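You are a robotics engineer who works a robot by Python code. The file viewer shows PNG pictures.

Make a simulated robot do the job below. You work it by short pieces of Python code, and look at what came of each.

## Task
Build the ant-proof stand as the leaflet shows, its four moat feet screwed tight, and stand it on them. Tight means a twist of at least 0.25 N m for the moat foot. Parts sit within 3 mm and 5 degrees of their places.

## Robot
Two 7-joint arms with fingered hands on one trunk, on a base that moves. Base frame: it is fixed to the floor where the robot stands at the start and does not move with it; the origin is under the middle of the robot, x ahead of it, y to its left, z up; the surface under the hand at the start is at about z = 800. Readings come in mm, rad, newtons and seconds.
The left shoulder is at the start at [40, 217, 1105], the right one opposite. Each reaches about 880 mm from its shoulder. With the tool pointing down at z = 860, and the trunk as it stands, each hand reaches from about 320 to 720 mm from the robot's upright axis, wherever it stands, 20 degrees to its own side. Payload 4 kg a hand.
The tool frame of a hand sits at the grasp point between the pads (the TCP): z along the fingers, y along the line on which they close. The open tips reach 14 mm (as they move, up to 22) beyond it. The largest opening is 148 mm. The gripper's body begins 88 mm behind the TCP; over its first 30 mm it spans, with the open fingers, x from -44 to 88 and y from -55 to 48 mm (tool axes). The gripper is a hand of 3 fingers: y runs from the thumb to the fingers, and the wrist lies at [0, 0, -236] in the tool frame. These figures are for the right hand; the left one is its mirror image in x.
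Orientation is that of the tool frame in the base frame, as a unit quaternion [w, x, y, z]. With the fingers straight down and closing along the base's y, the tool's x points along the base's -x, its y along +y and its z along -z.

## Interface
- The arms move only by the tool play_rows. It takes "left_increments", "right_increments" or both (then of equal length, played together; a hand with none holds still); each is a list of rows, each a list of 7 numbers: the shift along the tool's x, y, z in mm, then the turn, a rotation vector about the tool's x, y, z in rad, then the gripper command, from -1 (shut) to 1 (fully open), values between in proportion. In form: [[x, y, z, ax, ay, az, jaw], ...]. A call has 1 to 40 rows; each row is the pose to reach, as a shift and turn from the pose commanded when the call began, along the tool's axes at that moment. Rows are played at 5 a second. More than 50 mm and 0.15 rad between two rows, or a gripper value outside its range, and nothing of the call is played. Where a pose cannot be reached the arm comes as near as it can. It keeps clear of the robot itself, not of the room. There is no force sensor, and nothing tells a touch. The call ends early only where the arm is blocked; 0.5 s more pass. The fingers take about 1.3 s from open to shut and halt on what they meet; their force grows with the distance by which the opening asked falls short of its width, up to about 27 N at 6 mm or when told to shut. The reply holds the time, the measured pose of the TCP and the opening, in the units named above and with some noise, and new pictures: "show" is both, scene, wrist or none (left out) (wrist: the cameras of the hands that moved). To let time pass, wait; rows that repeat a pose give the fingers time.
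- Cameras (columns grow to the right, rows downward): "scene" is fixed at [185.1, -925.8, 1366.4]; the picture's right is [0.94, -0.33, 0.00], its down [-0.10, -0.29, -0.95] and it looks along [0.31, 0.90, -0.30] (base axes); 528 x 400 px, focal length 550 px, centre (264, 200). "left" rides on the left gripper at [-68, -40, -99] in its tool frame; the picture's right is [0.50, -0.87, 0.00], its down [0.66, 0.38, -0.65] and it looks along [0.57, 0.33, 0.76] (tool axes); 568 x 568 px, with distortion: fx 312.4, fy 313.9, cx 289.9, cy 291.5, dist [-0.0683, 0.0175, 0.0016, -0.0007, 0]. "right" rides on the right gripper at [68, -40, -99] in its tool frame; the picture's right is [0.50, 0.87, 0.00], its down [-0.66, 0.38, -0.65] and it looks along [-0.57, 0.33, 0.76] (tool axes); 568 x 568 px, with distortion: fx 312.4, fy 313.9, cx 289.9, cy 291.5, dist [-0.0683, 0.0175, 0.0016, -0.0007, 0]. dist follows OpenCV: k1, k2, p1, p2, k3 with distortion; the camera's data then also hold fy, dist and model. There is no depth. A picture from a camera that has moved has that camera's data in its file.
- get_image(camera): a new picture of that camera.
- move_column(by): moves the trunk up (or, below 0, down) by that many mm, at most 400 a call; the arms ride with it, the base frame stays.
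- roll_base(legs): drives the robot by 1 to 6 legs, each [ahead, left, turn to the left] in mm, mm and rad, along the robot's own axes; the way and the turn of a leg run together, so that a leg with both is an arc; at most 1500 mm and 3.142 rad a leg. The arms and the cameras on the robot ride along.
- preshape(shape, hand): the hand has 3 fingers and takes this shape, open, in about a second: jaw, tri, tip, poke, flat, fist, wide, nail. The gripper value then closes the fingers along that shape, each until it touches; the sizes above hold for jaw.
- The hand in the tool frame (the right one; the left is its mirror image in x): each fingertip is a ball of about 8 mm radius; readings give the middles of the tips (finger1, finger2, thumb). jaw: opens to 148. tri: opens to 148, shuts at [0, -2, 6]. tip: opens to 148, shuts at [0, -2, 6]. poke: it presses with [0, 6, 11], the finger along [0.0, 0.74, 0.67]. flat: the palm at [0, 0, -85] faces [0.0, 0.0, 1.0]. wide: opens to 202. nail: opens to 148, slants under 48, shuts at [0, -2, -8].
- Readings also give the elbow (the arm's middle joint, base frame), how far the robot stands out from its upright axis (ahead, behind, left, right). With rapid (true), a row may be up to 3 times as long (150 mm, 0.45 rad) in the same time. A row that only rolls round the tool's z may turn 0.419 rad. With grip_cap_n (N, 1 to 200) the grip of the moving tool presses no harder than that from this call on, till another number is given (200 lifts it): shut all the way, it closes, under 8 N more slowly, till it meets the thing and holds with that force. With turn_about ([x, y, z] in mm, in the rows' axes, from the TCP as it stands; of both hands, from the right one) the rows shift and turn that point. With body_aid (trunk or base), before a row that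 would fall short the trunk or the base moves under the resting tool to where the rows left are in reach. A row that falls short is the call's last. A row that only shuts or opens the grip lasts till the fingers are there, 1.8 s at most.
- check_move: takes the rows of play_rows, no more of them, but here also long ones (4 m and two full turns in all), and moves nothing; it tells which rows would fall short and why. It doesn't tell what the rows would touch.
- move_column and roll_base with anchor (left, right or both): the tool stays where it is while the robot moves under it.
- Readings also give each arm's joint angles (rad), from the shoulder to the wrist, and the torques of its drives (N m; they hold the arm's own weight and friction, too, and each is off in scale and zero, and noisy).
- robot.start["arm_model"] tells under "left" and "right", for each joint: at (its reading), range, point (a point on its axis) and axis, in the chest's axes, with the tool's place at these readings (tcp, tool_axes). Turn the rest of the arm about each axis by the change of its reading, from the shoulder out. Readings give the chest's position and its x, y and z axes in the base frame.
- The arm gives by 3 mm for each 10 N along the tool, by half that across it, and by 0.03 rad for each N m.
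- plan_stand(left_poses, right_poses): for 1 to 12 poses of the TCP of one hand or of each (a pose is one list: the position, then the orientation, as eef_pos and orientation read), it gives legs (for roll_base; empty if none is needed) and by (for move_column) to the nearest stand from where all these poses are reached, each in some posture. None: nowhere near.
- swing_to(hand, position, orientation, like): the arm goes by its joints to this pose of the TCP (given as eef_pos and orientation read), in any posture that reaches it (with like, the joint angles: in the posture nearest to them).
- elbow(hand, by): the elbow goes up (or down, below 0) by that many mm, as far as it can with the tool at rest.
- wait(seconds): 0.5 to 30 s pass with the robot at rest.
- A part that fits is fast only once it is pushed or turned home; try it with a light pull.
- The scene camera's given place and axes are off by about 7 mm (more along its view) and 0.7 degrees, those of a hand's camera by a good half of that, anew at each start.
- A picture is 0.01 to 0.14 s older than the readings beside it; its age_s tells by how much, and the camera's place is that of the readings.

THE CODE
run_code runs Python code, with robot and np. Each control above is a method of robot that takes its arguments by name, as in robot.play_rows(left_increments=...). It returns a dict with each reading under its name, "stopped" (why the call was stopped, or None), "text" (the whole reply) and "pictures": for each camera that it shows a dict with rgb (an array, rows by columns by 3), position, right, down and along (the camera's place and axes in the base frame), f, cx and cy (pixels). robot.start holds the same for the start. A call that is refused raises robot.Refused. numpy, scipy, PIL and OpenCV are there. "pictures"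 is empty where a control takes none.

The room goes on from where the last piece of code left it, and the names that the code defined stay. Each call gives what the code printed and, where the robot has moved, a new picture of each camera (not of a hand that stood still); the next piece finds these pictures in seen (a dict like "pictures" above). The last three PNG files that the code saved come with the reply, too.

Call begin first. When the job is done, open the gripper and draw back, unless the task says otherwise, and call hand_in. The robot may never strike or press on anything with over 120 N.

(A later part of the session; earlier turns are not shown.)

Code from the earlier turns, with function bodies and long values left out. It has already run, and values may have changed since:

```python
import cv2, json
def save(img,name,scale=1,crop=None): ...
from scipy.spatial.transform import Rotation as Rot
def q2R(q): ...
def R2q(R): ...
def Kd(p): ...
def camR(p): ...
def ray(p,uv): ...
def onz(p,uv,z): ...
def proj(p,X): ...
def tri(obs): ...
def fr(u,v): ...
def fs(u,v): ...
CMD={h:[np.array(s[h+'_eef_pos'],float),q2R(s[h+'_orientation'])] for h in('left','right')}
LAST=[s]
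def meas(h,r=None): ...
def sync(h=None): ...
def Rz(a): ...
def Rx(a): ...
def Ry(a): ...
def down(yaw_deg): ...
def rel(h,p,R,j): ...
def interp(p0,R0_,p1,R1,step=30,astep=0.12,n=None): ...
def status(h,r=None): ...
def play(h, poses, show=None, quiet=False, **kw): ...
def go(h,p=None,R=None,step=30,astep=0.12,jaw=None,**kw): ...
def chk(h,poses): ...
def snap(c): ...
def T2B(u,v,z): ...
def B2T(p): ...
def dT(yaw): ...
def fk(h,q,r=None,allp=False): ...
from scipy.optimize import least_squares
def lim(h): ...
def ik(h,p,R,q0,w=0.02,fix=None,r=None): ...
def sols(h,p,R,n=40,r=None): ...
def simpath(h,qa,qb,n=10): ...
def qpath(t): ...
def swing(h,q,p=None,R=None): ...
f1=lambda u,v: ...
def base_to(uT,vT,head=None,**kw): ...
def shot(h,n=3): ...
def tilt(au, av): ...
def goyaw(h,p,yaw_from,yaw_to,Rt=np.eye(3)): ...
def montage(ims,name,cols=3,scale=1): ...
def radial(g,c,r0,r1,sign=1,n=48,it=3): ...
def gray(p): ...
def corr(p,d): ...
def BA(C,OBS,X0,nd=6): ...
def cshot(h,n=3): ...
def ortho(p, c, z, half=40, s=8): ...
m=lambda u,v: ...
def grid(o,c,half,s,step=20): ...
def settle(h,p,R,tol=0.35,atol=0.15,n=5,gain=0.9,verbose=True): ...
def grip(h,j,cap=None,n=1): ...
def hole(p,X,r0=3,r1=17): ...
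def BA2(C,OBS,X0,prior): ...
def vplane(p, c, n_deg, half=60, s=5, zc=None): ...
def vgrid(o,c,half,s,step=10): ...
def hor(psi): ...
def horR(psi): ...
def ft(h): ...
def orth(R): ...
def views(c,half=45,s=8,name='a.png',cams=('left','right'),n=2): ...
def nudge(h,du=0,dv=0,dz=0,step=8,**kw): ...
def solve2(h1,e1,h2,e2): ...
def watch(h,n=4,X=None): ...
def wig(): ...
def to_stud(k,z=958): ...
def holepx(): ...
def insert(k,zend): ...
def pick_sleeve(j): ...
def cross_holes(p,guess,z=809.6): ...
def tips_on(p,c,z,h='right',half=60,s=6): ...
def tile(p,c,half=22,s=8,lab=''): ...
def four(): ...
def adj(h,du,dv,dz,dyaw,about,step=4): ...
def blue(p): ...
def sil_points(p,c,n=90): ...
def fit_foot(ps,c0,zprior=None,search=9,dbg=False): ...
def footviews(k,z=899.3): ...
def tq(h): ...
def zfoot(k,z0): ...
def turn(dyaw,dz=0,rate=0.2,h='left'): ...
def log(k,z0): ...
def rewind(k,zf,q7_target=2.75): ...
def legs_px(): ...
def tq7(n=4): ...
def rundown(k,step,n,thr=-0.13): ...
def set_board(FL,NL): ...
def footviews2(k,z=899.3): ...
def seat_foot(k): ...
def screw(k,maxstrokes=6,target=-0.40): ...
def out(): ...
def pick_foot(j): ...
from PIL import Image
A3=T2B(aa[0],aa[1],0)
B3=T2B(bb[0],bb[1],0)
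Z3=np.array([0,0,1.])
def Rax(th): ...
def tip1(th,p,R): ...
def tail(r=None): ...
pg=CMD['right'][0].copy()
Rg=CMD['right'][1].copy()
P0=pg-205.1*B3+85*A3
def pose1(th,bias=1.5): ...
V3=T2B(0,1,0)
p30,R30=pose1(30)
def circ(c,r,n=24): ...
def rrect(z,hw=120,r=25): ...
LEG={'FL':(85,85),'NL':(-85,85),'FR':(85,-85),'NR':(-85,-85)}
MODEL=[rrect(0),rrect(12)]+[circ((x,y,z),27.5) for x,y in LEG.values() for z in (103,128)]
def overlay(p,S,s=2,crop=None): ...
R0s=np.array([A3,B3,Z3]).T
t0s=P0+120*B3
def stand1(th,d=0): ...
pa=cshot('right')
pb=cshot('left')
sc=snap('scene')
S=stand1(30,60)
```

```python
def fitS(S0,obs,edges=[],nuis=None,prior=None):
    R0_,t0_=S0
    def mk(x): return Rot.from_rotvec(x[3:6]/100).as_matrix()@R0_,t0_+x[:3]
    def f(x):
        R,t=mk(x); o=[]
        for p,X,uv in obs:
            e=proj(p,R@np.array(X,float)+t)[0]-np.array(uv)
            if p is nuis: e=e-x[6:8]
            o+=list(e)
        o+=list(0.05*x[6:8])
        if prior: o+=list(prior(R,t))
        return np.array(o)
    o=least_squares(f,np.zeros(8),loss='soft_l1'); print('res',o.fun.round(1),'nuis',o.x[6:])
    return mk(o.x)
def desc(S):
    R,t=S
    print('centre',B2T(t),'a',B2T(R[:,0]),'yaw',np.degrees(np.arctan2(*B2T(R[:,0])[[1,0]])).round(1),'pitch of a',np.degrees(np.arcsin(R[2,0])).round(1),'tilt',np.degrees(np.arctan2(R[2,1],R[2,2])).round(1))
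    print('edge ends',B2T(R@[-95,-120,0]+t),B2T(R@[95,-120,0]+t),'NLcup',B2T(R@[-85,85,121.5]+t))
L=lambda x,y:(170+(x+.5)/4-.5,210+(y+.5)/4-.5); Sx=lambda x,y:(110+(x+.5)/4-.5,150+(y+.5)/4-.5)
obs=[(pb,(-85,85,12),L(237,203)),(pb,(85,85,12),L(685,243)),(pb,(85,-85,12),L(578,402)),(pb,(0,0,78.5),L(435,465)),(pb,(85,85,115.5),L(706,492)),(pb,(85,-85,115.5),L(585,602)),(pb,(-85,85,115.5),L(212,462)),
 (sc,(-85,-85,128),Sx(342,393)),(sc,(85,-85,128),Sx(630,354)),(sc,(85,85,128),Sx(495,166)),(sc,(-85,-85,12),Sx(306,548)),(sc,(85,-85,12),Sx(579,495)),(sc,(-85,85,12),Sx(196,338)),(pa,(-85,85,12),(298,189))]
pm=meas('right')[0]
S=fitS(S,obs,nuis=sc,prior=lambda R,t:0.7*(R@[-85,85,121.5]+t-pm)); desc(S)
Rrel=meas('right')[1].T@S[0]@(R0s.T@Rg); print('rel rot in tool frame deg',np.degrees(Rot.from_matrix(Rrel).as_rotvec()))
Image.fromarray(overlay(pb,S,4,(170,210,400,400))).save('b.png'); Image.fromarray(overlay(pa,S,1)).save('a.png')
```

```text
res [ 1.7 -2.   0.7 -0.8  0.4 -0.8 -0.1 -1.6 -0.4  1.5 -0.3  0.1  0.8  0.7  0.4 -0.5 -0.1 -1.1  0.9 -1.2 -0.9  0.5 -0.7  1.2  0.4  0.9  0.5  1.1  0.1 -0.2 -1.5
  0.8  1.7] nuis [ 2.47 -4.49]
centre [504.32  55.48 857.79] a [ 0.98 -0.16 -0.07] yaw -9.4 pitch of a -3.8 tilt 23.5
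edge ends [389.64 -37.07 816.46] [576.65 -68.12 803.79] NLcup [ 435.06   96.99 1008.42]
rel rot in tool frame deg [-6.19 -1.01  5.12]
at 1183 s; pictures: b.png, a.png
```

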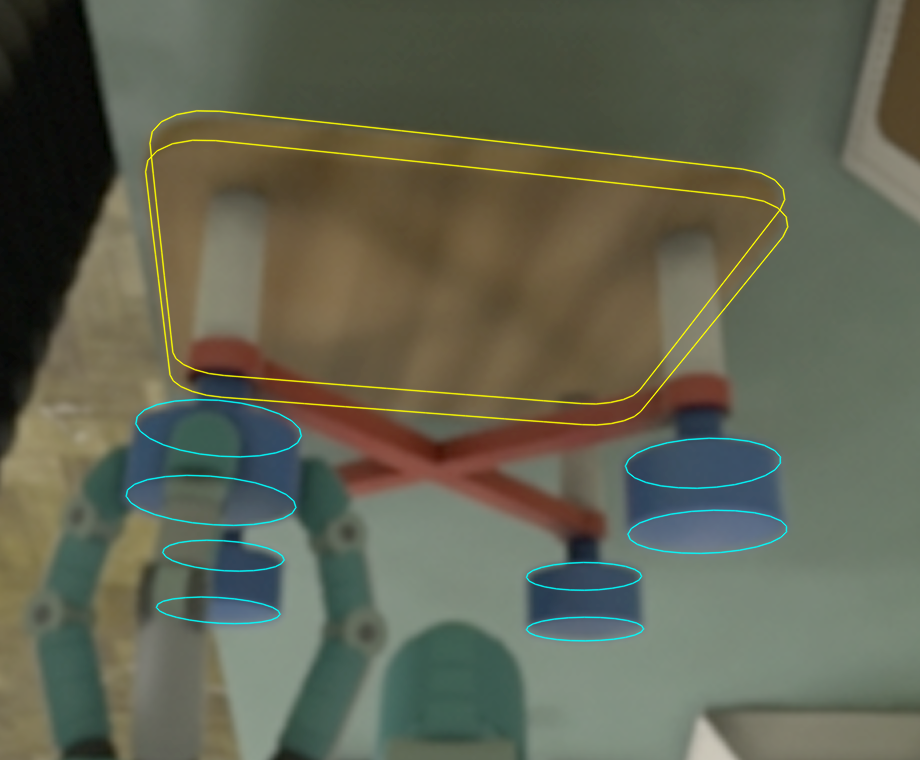

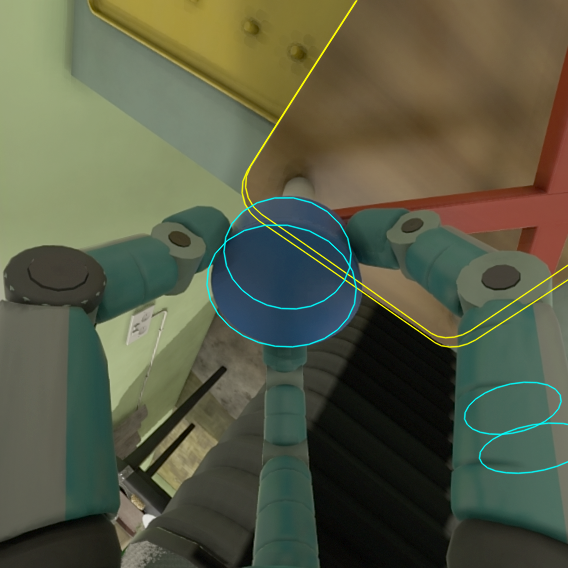

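```python
obs2=obs+[(pa,(-85,85,128),(286.5,281))]
print(proj(pa,stand1(30,60)[0]@np.array([-85,85,128.])+stand1(30,60)[1]))
obs2[-1]=(pa,(-85,85,128),tuple(proj(pa,stand1(30,60)[0]@np.array([-85,85,128.])+stand1(30,60)[1])[0]+[-1.5,0.5]))
S=fitS(S,obs2,nuis=sc,prior=lambda R,t:np.r_[1.5*(R@[-85,85,121.5]+t-pm),2*((R@[97,-120,0]+t)[2]-800)]); desc(S)
FC=S[0]@np.array([95,-120,0])+S[1]; FC[2]=800
def standpose(yaw,tilt_):
    a=T2B(np.cos(np.radians(yaw)),np.sin(np.radians(yaw)),0); return Rot.from_rotvec(np.radians(tilt_)*a).as_matrix()@np.array([a,np.cross(Z3,a),Z3]).T
G0=R0s.T@Rg            # hand in stand frame at first grip
G1=S[0].T@CMD['right'][1]  # now
rvG=Rot.from_matrix(G1.T@G0).as_rotvec(); print('to neutral',np.degrees(rvG))
R1=standpose(2,30)
cupl=np.array([-85-95,85+120,121.5])
print('now',B2T(CMD['right'][0]),B2T(FC+S[0]@cupl),'target',B2T(FC+R1@cupl))
```

```text
[[289.07 295.61]]
res [ 2.1 -1.7  0.6 -0.8  0.3 -1.7  0.1 -2.  -0.6  1.5 -0.4 -0.9  1.4  1.   0.5 -0.1 -0.1 -0.5  1.2 -1.4 -1.1  0.4 -1.   1.3  0.3  0.2  2.7  1.5 -0.3 -0.9  0.1
 -0.2 -1.6 -1.1  1.3  0.3] nuis [ 2.88 -3.21]
centre [504.42  54.75 855.7 ] a [ 0.98 -0.16 -0.07] yaw -9.5 pitch of a -4.0 tilt 24.1
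edge ends [389.53 -37.17 813.53] [576.48 -68.38 800.28] NLcup [ 435.42   94.74 1006.87]
to neutral [-5.77 -1.26  5.51]
now [ 436.39   94.64 1007.77] [ 435.42   94.74 1006.59] target [ 392.52   42.05 1007.72]
at 1183 s; pictures: none, as the robot has not moved
```

```python
e0=CMD['right'][0]-(FC+S[0]@cupl)
rvS=Rot.from_matrix(R1@S[0].T).as_rotvec()
ps=[]
for s in np.linspace(0,1,15)[1:]:
    Rs=Rot.from_rotvec(rvS*s).as_matrix()@S[0]
    ps.append((FC+Rs@cupl+e0*(1-0.5*s),Rs@G1@Rot.from_rotvec(rvG*0.65*min(1,s*1.5)).as_matrix()))
r=play('right',ps); tail(); ft('right'); tq('right')
S1=(R1,FC-R1@np.array([95,-120,0]))
pa=cshot('right'); pb=cshot('left'); sc=snap('scene')
Image.fromarray(overlay(pb,S1,4,(170,210,400,400))).save('b.png'); Image.fromarray(overlay(sc,S1,4,(110,150,330,330))).save('s.png'); Image.fromarray(overlay(pa,S1,1)).save('a.png')
```

```text
right t 1186.7 pos [ 350.1  181.9 1007.8] err [-0.8   0.01 -0.51] rerr(deg) [-0.21 -0.03  0.  ] w 50.4 q [ 1.61  0.29 -1.46  2.07 -1.96  1.32 -0.21] stop None
["right joints allow a turn about the tool's z of: [3.84, -2.793]"] elbR [ 419. -363. 1180.]
   w 50.4 [[29.0, 15.7, 6.3], [-28.3, 17.1, 5.0], [0.0, -32.2, 4.7]]
  torques [17.9, 0.46, 8.58, -1.8, -0.37, -1.15, -0.15]
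at 1187 s; pictures: scene, right, b.png, s.png, a.png
```

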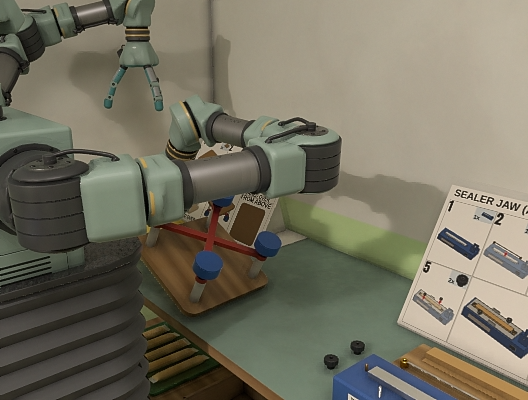

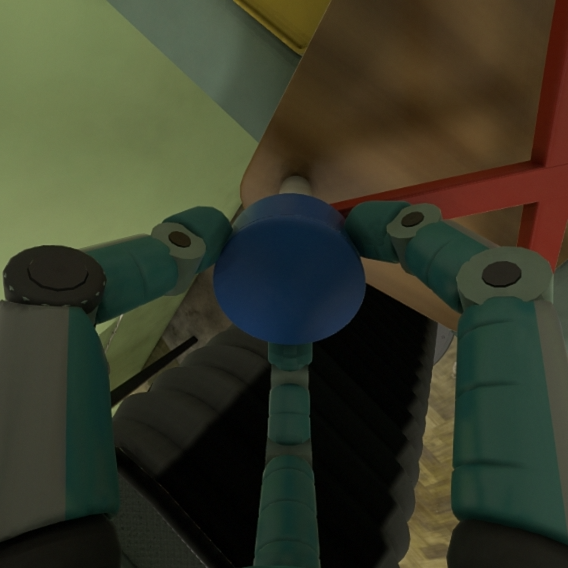

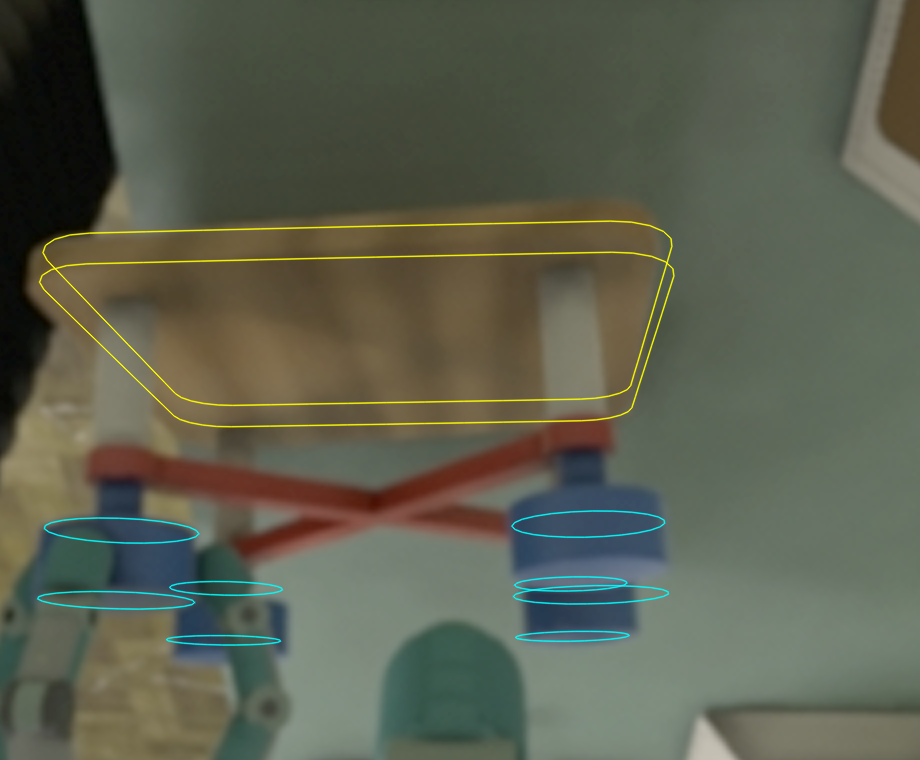

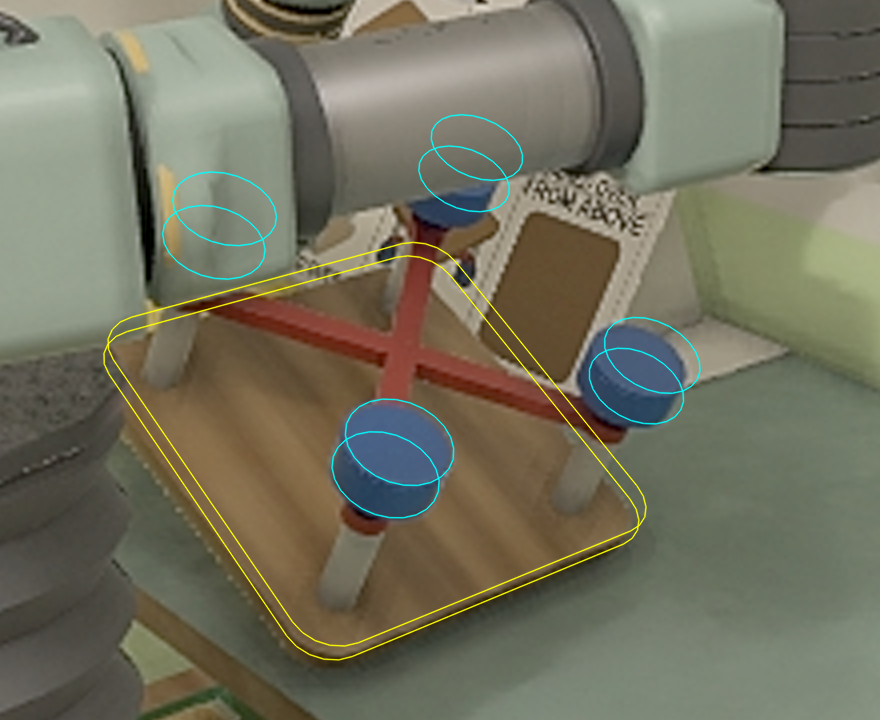

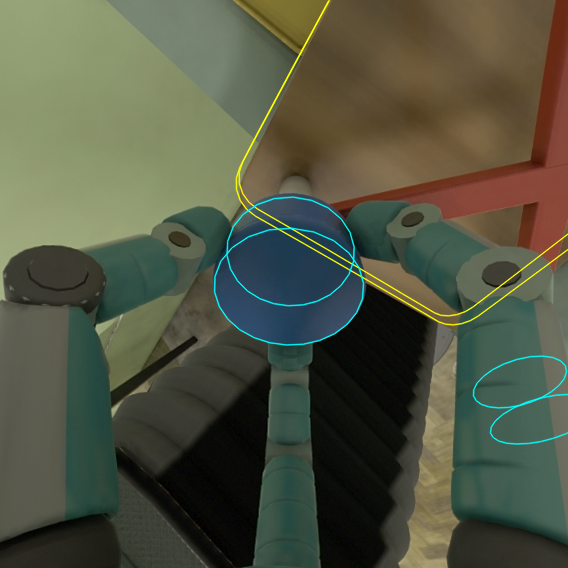

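```python
pm=meas('right')[0]
obs=[(pb,(-85,85,12),L(128,312)),(pb,(85,85,12),L(565,278)),(pb,(-85,-85,12),L(236,436)),(pb,(0,0,78.5),L(377,508)),(pb,(85,85,115.5),L(589,535)),(pb,(85,-85,115.5),L(580,606)),(pb,(-85,-85,115.5),L(230,630)),
 (sc,(-85,-85,128),Sx(398,441)),(sc,(85,-85,128),Sx(637,361)),(sc,(-85,-85,12),Sx(342,595)),(sc,(85,-85,12),Sx(574,498)),(sc,(-85,85,12),Sx(163,376)),(pa,(-85,85,12),(295,189))]
S=fitS(S1,obs,nuis=sc,prior=lambda R,t:np.r_[1.0*(R@[-85,85,121.5]+t-pm)]); desc(S)
S=fitS(S1,obs,nuis=sc,prior=lambda R,t:np.r_[1.0*(R@[-85,85,121.5]+t-pm),(R@[95,-120,0]+t)[2]-800,(R@[-95,-120,0]+t)[2]-800]); desc(S)
print('to neutral',np.degrees(Rot.from_matrix((S[0].T@CMD['right'][1]).T@G0).as_rotvec()))
Image.fromarray(overlay(pb,S,4,(170,210,400,400))).save('b.png'); Image.fromarray(overlay(pa,S,1)).save('a.png')
```

```text
res [ 1.2 -2.8  0.5 -1.4 -0.  -2.5  0.7 -0.5 -0.3  1.3 -0.2  1.3  0.3 -0.   0.3 -0.2  1.4 -0.8 -1.6 -0.  -0.6  1.2  0.3  0.   0.   1.9  0.1 -0.2  0.   0.3  0.6] nuis [ 2.55 -3.45]
centre [475.38  29.42 859.59] a [ 1.    0.07 -0.02] yaw 4.2 pitch of a -1.2 tilt 27.5
edge ends [387.32 -83.83 806.24] [576.76 -69.8  802.12] NLcup [ 392.39   42.6  1008.42]
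res [ 1.3 -3.1  0.6 -1.5 -0.  -3.4  0.7 -1.  -0.4  1.2 -0.4  0.5  0.3 -1.   0.3  0.2  1.4 -0.5 -1.8 -0.1 -0.7  1.1  0.4 -0.5  0.   1.5  0.1 -0.1  0.2 -0.2 -0.2
  0.4  4.4] nuis [ 2.44 -2.82]
centre [475.35  30.01 858.68] a [ 1.    0.07 -0.02] yaw 4.1 pitch of a -1.2 tilt 28.0
edge ends [387.09 -82.64 804.39] [576.55 -68.9  800.37] NLcup [ 392.39   42.08 1007.62]
to neutral [-4.01 -2.6   0.67]
at 1187 s; pictures: b.png, a.png
```

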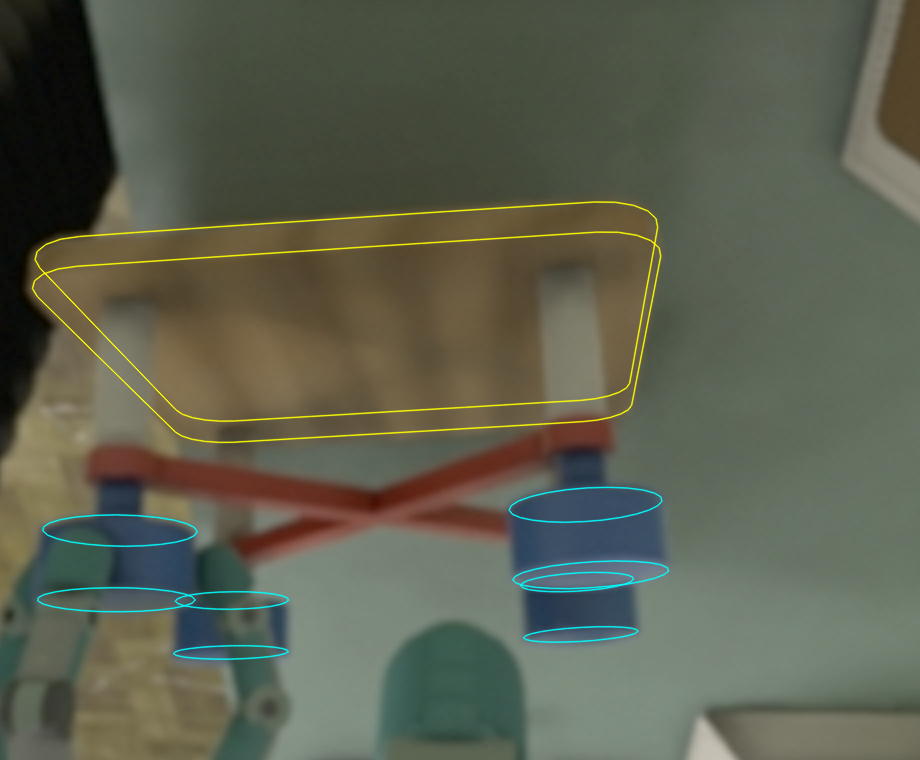

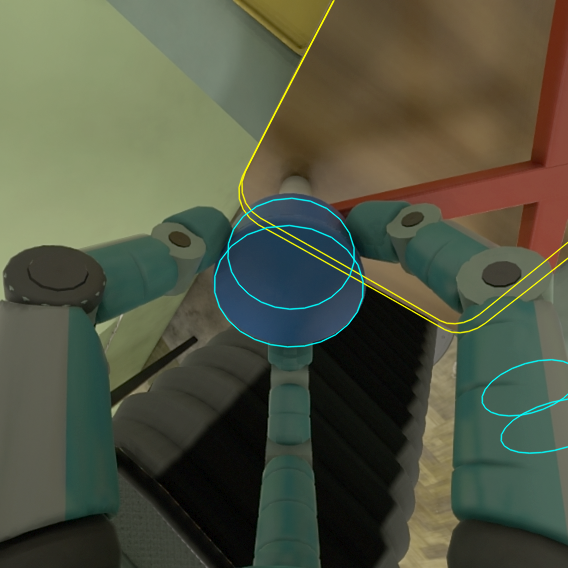

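```python
FC=T2B(576.5,-68.9,800); YW=4.1
G1=S[0].T@CMD['right'][1]; rvG=Rot.from_matrix(G1.T@G0).as_rotvec()
G2=G1@Rot.from_rotvec(rvG*0.5).as_matrix()@Rot.from_rotvec([0,0,np.radians(0.7)]).as_matrix()
def SP(th):
    R=standpose(YW,th)
    if th<=90: return R,FC-R@np.array([95,-120,0])
    R9=standpose(YW,90); piv=FC+R9@np.array([0,0,12.]); return R,piv-R@np.array([95,-120,12])
def HP(th):
    R,t=SP(th); return R@np.array([-85,85,121.5])+t,R@G2
print(B2T(HP(28)[0]),B2T(CMD['right'][0]))
go('right',*HP(29),step=1.5,astep=0.008); ft('right'); tq('right')
r=play('right',[HP(th) for th in np.arange(30,60.1,2)]); tail(); ft('right'); tq('right')
def show(S,cl=(170,230,400,420)):
    global pa,pb,sc
    pa=cshot('right'); pb=cshot('left'); sc=snap('scene')
    Image.fromarray(overlay(pb,S,4,cl)).save('b.png'); Image.fromarray(overlay(sc,S,4,(110,150,330,360))).save('s.png'); Image.fromarray(overlay(pa,S,1)).save('a.png')
show(SP(60))
```

```text
[ 388.1    41.88 1003.52] [ 393.     42.   1008.31]
right t 1188.1 pos [ 347.9  176.  1006.5] err [-0.01 -0.77  0.85] rerr(deg) [ 0.05 -0.21 -0.05] w 50.9 q [ 1.62  0.29 -1.46  2.08 -1.97  1.33 -0.18] stop None
   w 50.9 [[29.0, 15.7, 6.3], [-28.3, 17.1, 5.0], [0.0, -32.2, 4.7]]
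  torques [17.4, 1.24, 8.31, -1.27, -0.32, -0.85, 0.09]
right t 1192.0 pos [ 401.6   66.  1038.4] err [0.88 0.45 0.11] rerr(deg) [ 0.18 -0.55 -0.24] w 50.9 q [ 1.2   0.87 -1.13  2.25 -1.55  0.94 -0.66] stop None
["right joints allow a turn about the tool's z of: [3.665, -2.269]"] elbR [ 307. -546. 1083.]
   w 50.9 [[28.0, 15.9, 6.1], [-29.0, 15.8, 4.4], [0.0, -32.2, 4.7]]
  torques [12.95, 2.84, 6.12, 0.37, 0.2, -0.59, 0.2]
at 1192 s; pictures: scene, right, b.png, s.png, a.png
```

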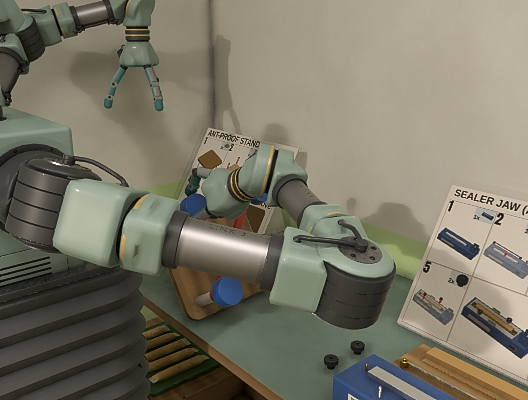

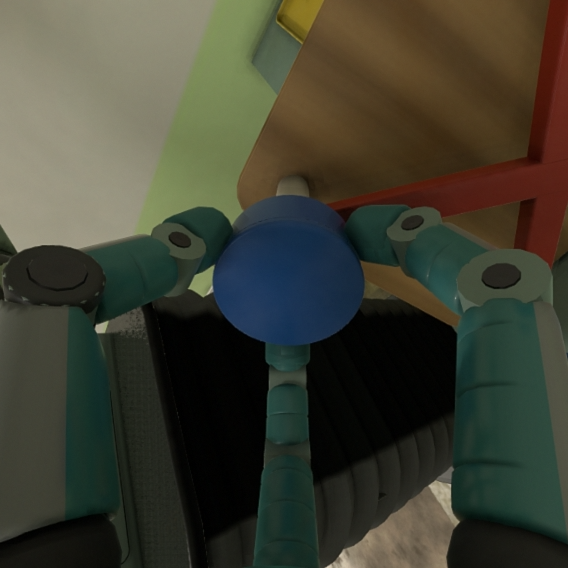

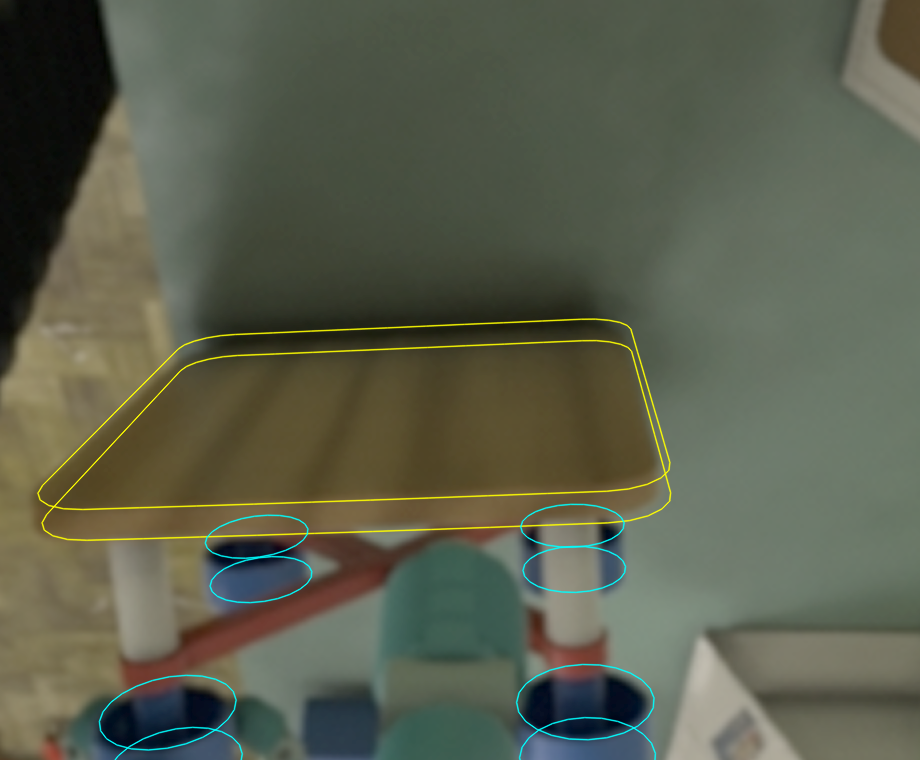

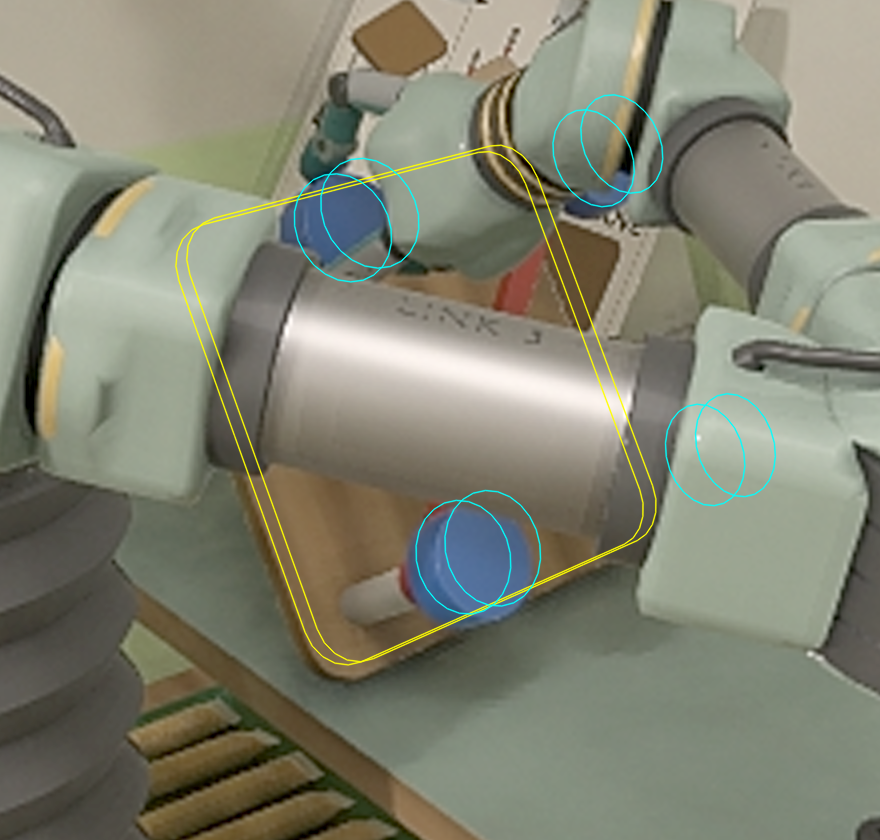

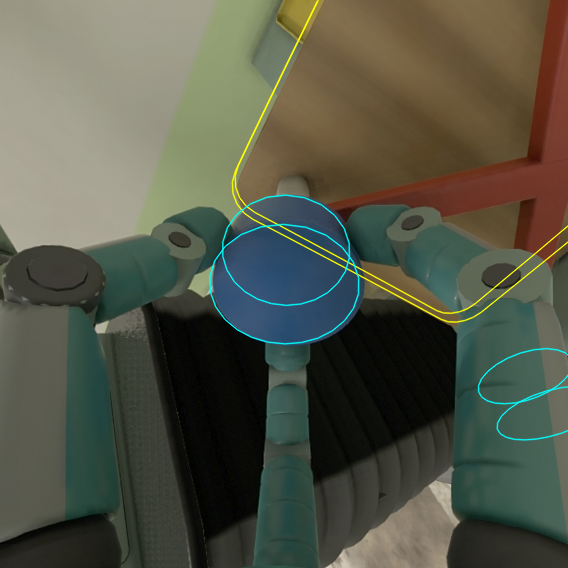

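```python
FC0=FC.copy(); ps=[]
for i,th in enumerate(np.arange(62,86.1,2)):
    FC=FC0-V3*5*min(1,(i+1)/6); ps.append(HP(th))
r=play('right',ps); tail(); ft('right'); tq('right')
show(SP(86),(170,250,400,480))
```

```text
right t 1195.1 pos [ 448.2  -34.4 1014. ] err [ 0.98 -1.18  1.02] rerr(deg) [-0.12 -0.33 -0.33] w 51.1 q [ 0.58  1.07 -0.74  2.   -0.82  1.04 -1.71] stop None
["right joints allow a turn about the tool's z of: [5.76, -1.571]"] elbR [ 185. -593. 1014.]
   w 51.1 [[26.9, 17.2, 5.7], [-28.5, 17.3, 6.1], [0.5, -30.9, 4.8]]
  torques [10.39, 8.45, 6.83, 1.47, 0.96, 0.12, -0.02]
at 1195 s; pictures: scene, right, b.png, s.png, a.png
```

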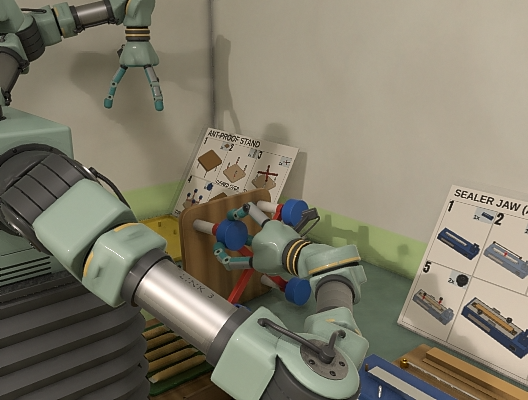

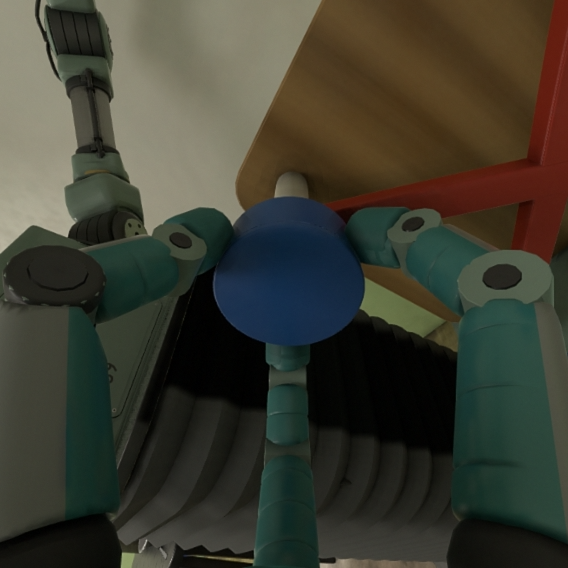

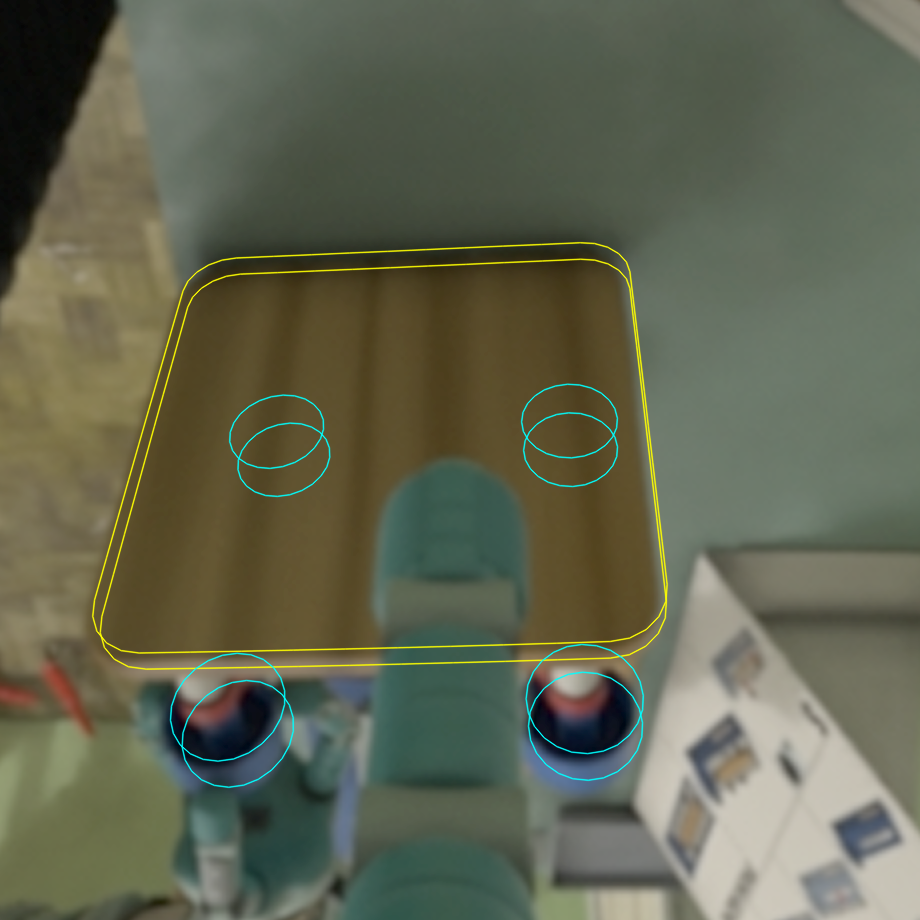

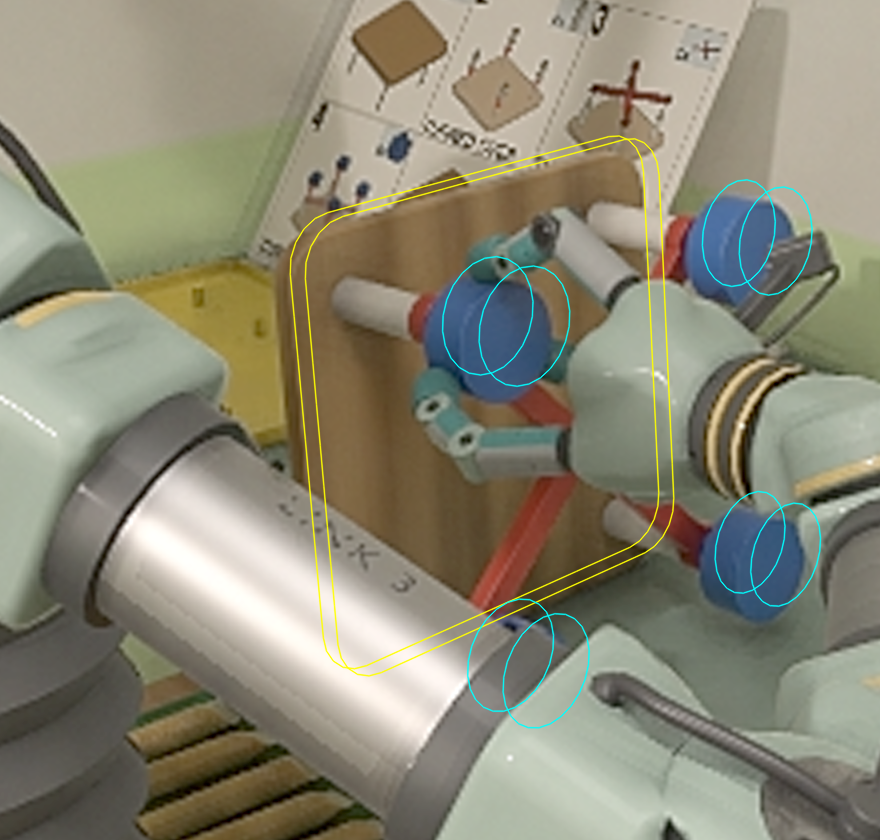

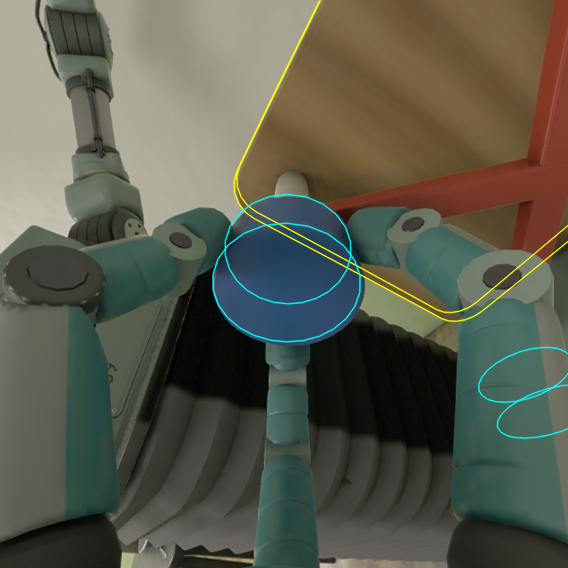

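```python
for th in (88,90,91.5,92.7,93.7):
    go('right',*HP(th),step=1.5,astep=0.01,quiet=True); print(th,B2T(meas('right')[0]),B2T(CMD['right'][0]),LAST[0]['right_joint torques'],LAST[0]['right_fingertips'])
tail()
show(SP(93.7),(170,250,400,480))
```

```text
88 [ 405.08 -200.65 1009.5 ] [ 405.13 -200.75 1009.12] [9.86, 8.65, 6.81, 1.94, 0.98, 0.51, -0.09] [[26.7, 15.9, 5.5], [-29.5, 17.0, 5.2], [0.1, -32.4, 5.6]]
90 [ 405.51 -208.65 1006.5 ] [ 405.65 -207.96 1005.  ] [9.79, 9.93, 6.78, 2.04, 0.96, 0.65, -0.08] [[26.7, 15.9, 5.5], [-29.5, 17.0, 5.2], [0.1, -32.4, 5.6]]
91.5 [ 406.07 -213.81 1003.7 ] [ 406.03 -213.27 1002.06] [9.56, 10.09, 6.23, 1.89, 0.74, 0.49, -0.11] [[28.0, 16.5, 5.2], [-29.5, 17.0, 5.2], [0.1, -32.4, 5.6]]
92.7 [ 406.55 -218.08  999.2 ] [ 406.33 -217.47  999.61] [9.66, 9.79, 6.25, 2.2, 0.73, 0.29, -0.08] [[28.0, 16.5, 5.2], [-29.5, 17.0, 5.2], [0.1, -32.4, 5.6]]
93.7 [ 406.89 -220.79  998.8 ] [ 406.58 -220.93  997.51] [9.71, 9.39, 6.64, 1.53, 0.84, 0.36, -0.1] [[28.0, 16.5, 5.2], [-29.5, 17.0, 5.2], [0.1, -32.4, 5.6]]
["right joints allow a turn about the tool's z of: [5.934, -1.222]"] elbR [ 168. -587.  992.]
at 1202 s; pictures: scene, right, b.png, s.png, a.png
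```

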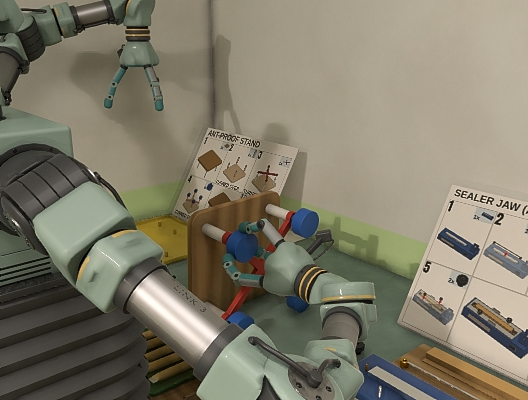

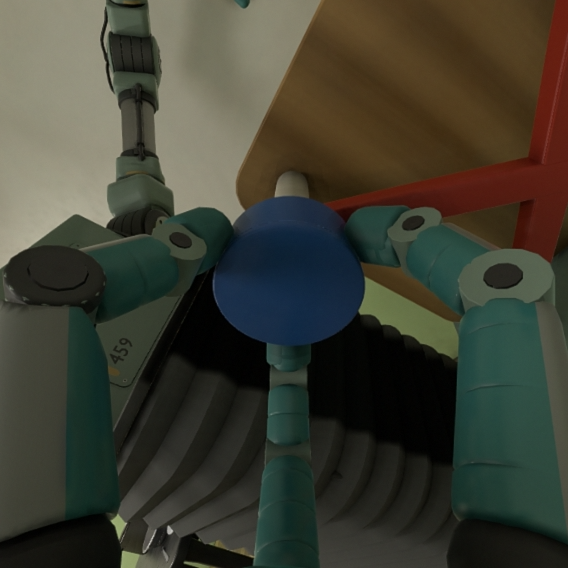

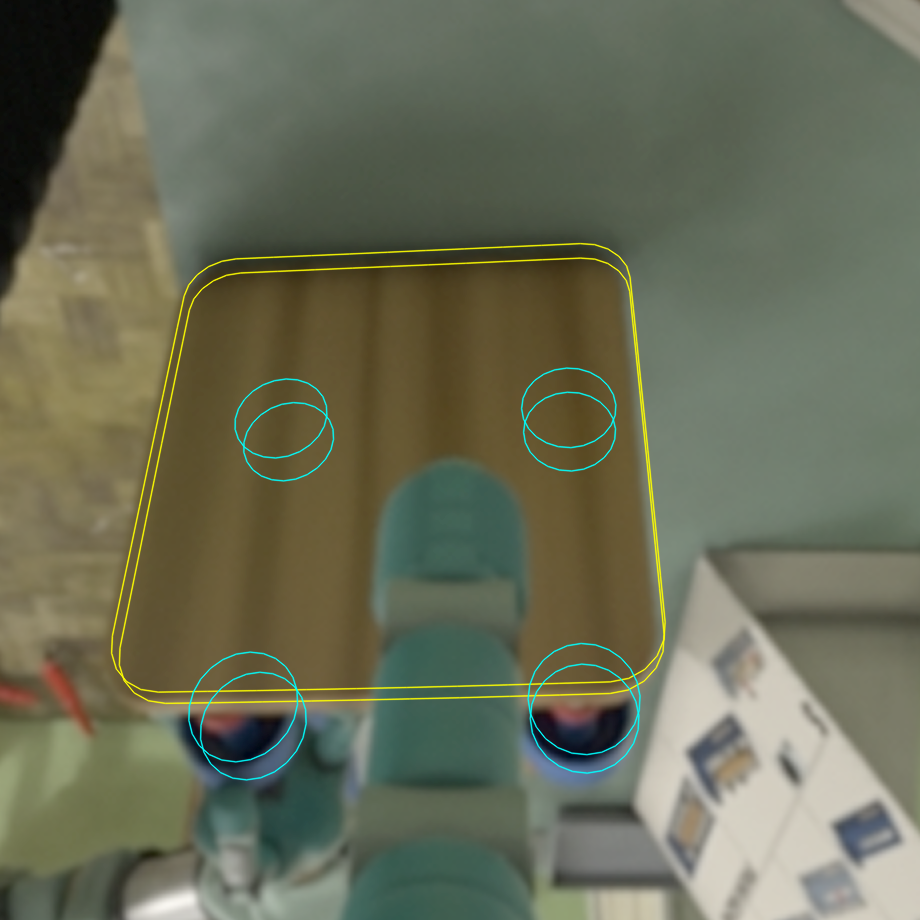

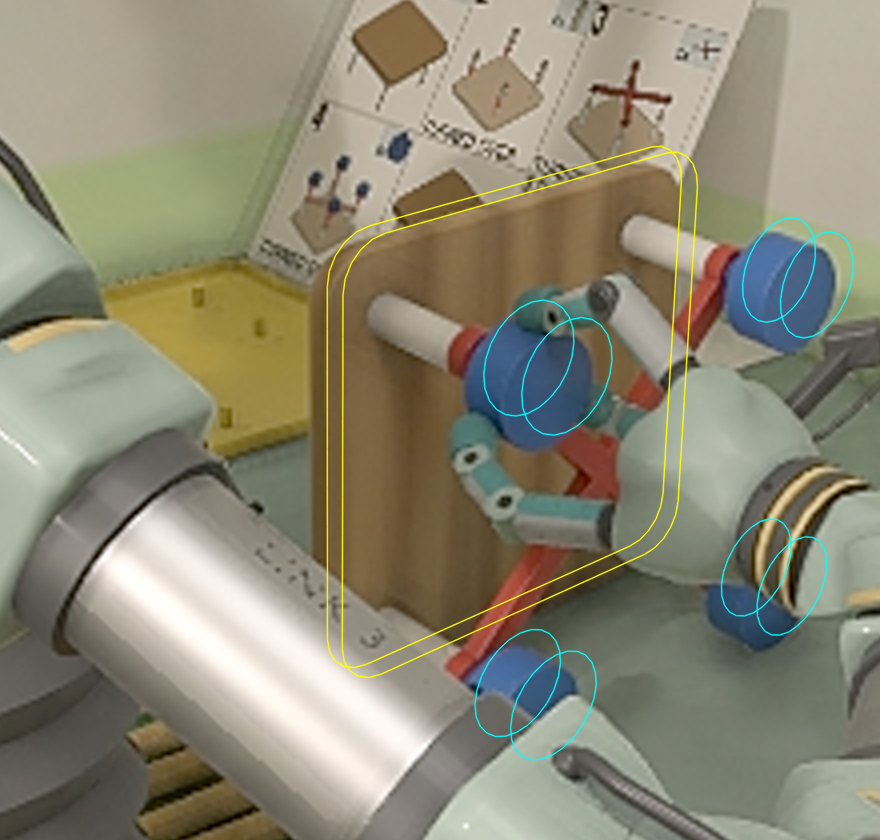

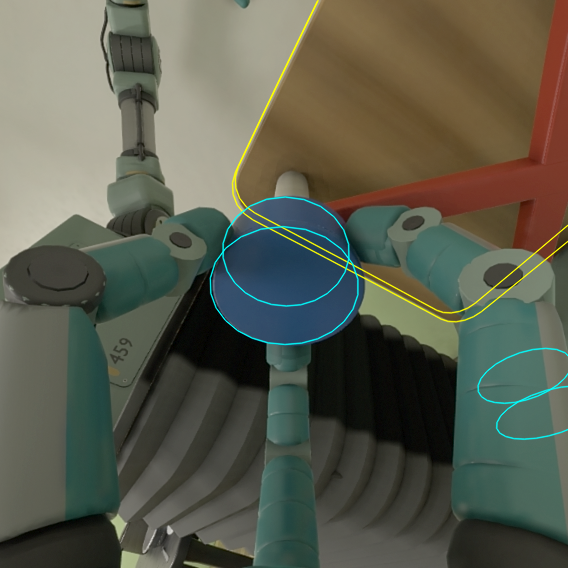

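```python
go('right',*HP(94.3),step=1.5,astep=0.01,quiet=True); tq('right')
p_before=cshot('right')
grip('right',-0.27); grip('right',-0.2); grip('right',-0.05)
p_after=cshot('right'); status('right')
Image.fromarray(np.hstack([p_before['rgb'],p_after['rgb']])).save('a.png')
Rh=CMD['right'][1].copy(); ph=CMD['right'][0].copy()
def roll(d): return Rh@Rot.from_rotvec([0,0,np.radians(d)]).as_matrix()
def t7(n=4):
    v=[LAST[0]['right_joint torques'][6]]
    for i in range(n-1): v.append(robot.get_image(camera='right')['right_joint torques'][6])
    return round(float(np.mean(v)),3)
```

```text
torques [9.83, 10.92, 5.57, 0.88, 0.45, 0.03, -0.12]
right grip 54.1 [[28.9, 16.7, 6.5], [-29.9, 16.9, 6.1], [-0.2, -35.5, 6.5]]
right grip 59.3 [[31.0, 19.1, 6.2], [-32.2, 18.1, 5.3], [-0.3, -37.2, 5.7]]
right grip 70.1 [[36.6, 21.1, 5.8], [-37.1, 20.9, 5.8], [0.6, -43.4, 6.5]]
right t 1205.7 pos [460.5 -58.9 996.9] err [0.56 1.11 0.69] rerr(deg) [ 0.01  0.   -0.25] w 70.1 q [ 0.44  1.04 -0.68  1.86 -0.7   1.22 -1.99] stop None
at 1206 s; pictures: scene, right, a.png
```

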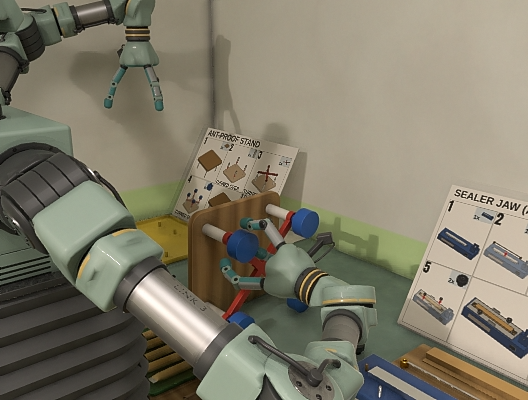

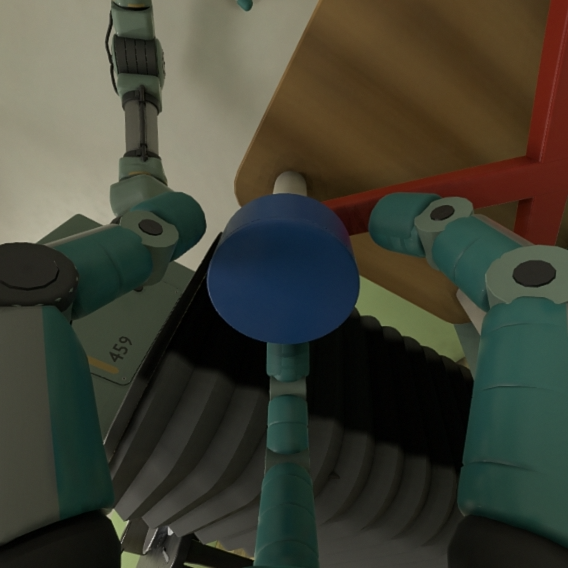

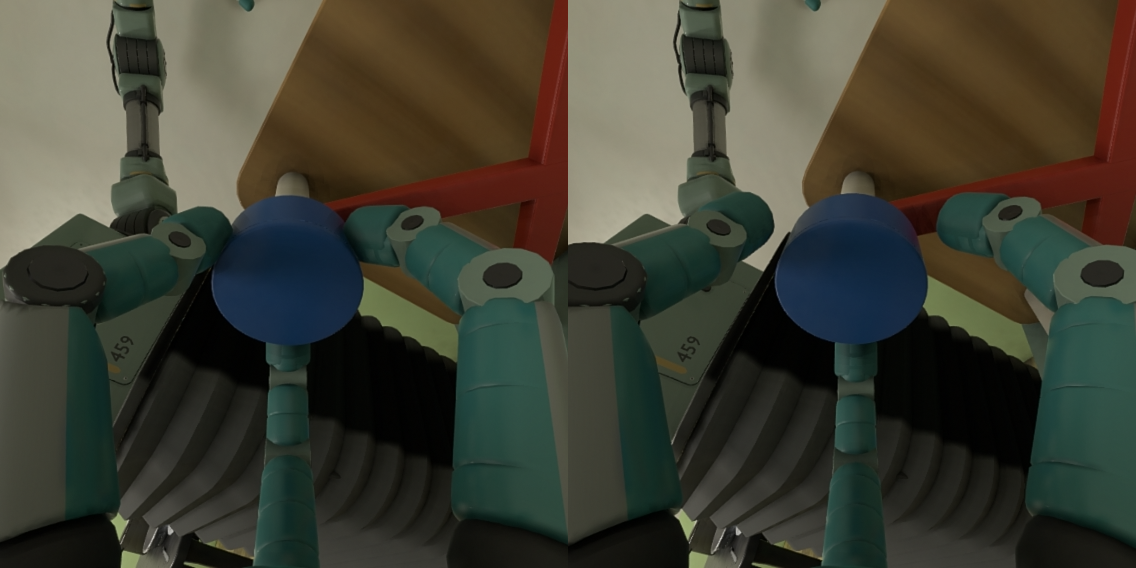

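```python
ph=ph+np.array([0,0,1.6])
def t7(n=3):
    v=[LAST[0]['right_joint torques'][6]]
    for i in range(n-1):
        r=robot.wait(seconds=0.5); LAST[0]=r; v.append(r['right_joint torques'][6])
    return round(float(np.mean(v)),3)
go('right',ph,roll(-12),astep=0.06,quiet=True); print('back',t7())
for d in (-8,-4,0,4,8):
    go('right',ph,roll(d),astep=0.035,quiet=True); print('free',d,t7(),LAST[0]['right_joint angles'][6])
go('right',ph,roll(-10),astep=0.06,quiet=True); go('right',ph,roll(-6),astep=0.035,quiet=True); status('right')
grip('right',-0.2); grip('right',-0.35,n=2); print('gripped',t7())
for d in (-4,-2,0,2,4,6):
    go('right',ph,roll(d),astep=0.02,quiet=True); v=t7(); print('turn',d,v,LAST[0]['right_joint angles'][6],LAST[0]['right_fingertips'])
    if v>0.5: break
```

```text
back -0.1
free -8 -0.11 -2.101
free -4 -0.073 -2.039
free 0 -0.08 -1.976
free 4 -0.103 -1.92
free 8 -0.107 -1.852
right t 1220.3 pos [459.7 -59.1 996.3] err [-0.24  0.91 -1.51] rerr(deg) [ 0.01 -0.16  0.09] w 70.2 q [ 0.42  1.02 -0.64  1.86 -0.74  1.23 -2.07] stop None
right grip 59.5 [[34.2, 18.7, 5.5], [-32.7, 19.0, 5.8], [0.1, -38.0, 5.6]]
right grip 51.5 [[28.1, 15.9, 5.0], [-28.1, 16.4, 5.0], [-0.7, -31.2, 5.0]]
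gripped -0.113
turn -4 0.027 -2.035 [[28.1, 15.9, 5.0], [-27.3, 16.3, 4.7], [-0.7, -31.2, 5.0]]
turn -2 0.227 -2.026 [[28.8, 15.7, 4.9], [-27.3, 16.3, 4.7], [-0.7, -31.2, 5.0]]
turn 0 0.447 -1.998 [[28.8, 15.7, 4.9], [-27.3, 16.3, 4.7], [-0.7, -31.2, 5.0]]
turn 2 0.433 -1.965 [[28.0, 16.0, 5.0], [-27.7, 17.0, 5.5], [-0.7, -31.2, 5.0]]
turn 4 0.46 -1.936 [[27.6, 17.1, 5.6], [-27.7, 17.0, 5.5], [-0.7, -31.2, 5.0]]
turn 6 0.45 -1.906 [[28.2, 16.8, 4.7], [-27.7, 17.0, 5.5], [-0.7, -31.2, 5.0]]
at 1235 s; pictures: scene, right
```

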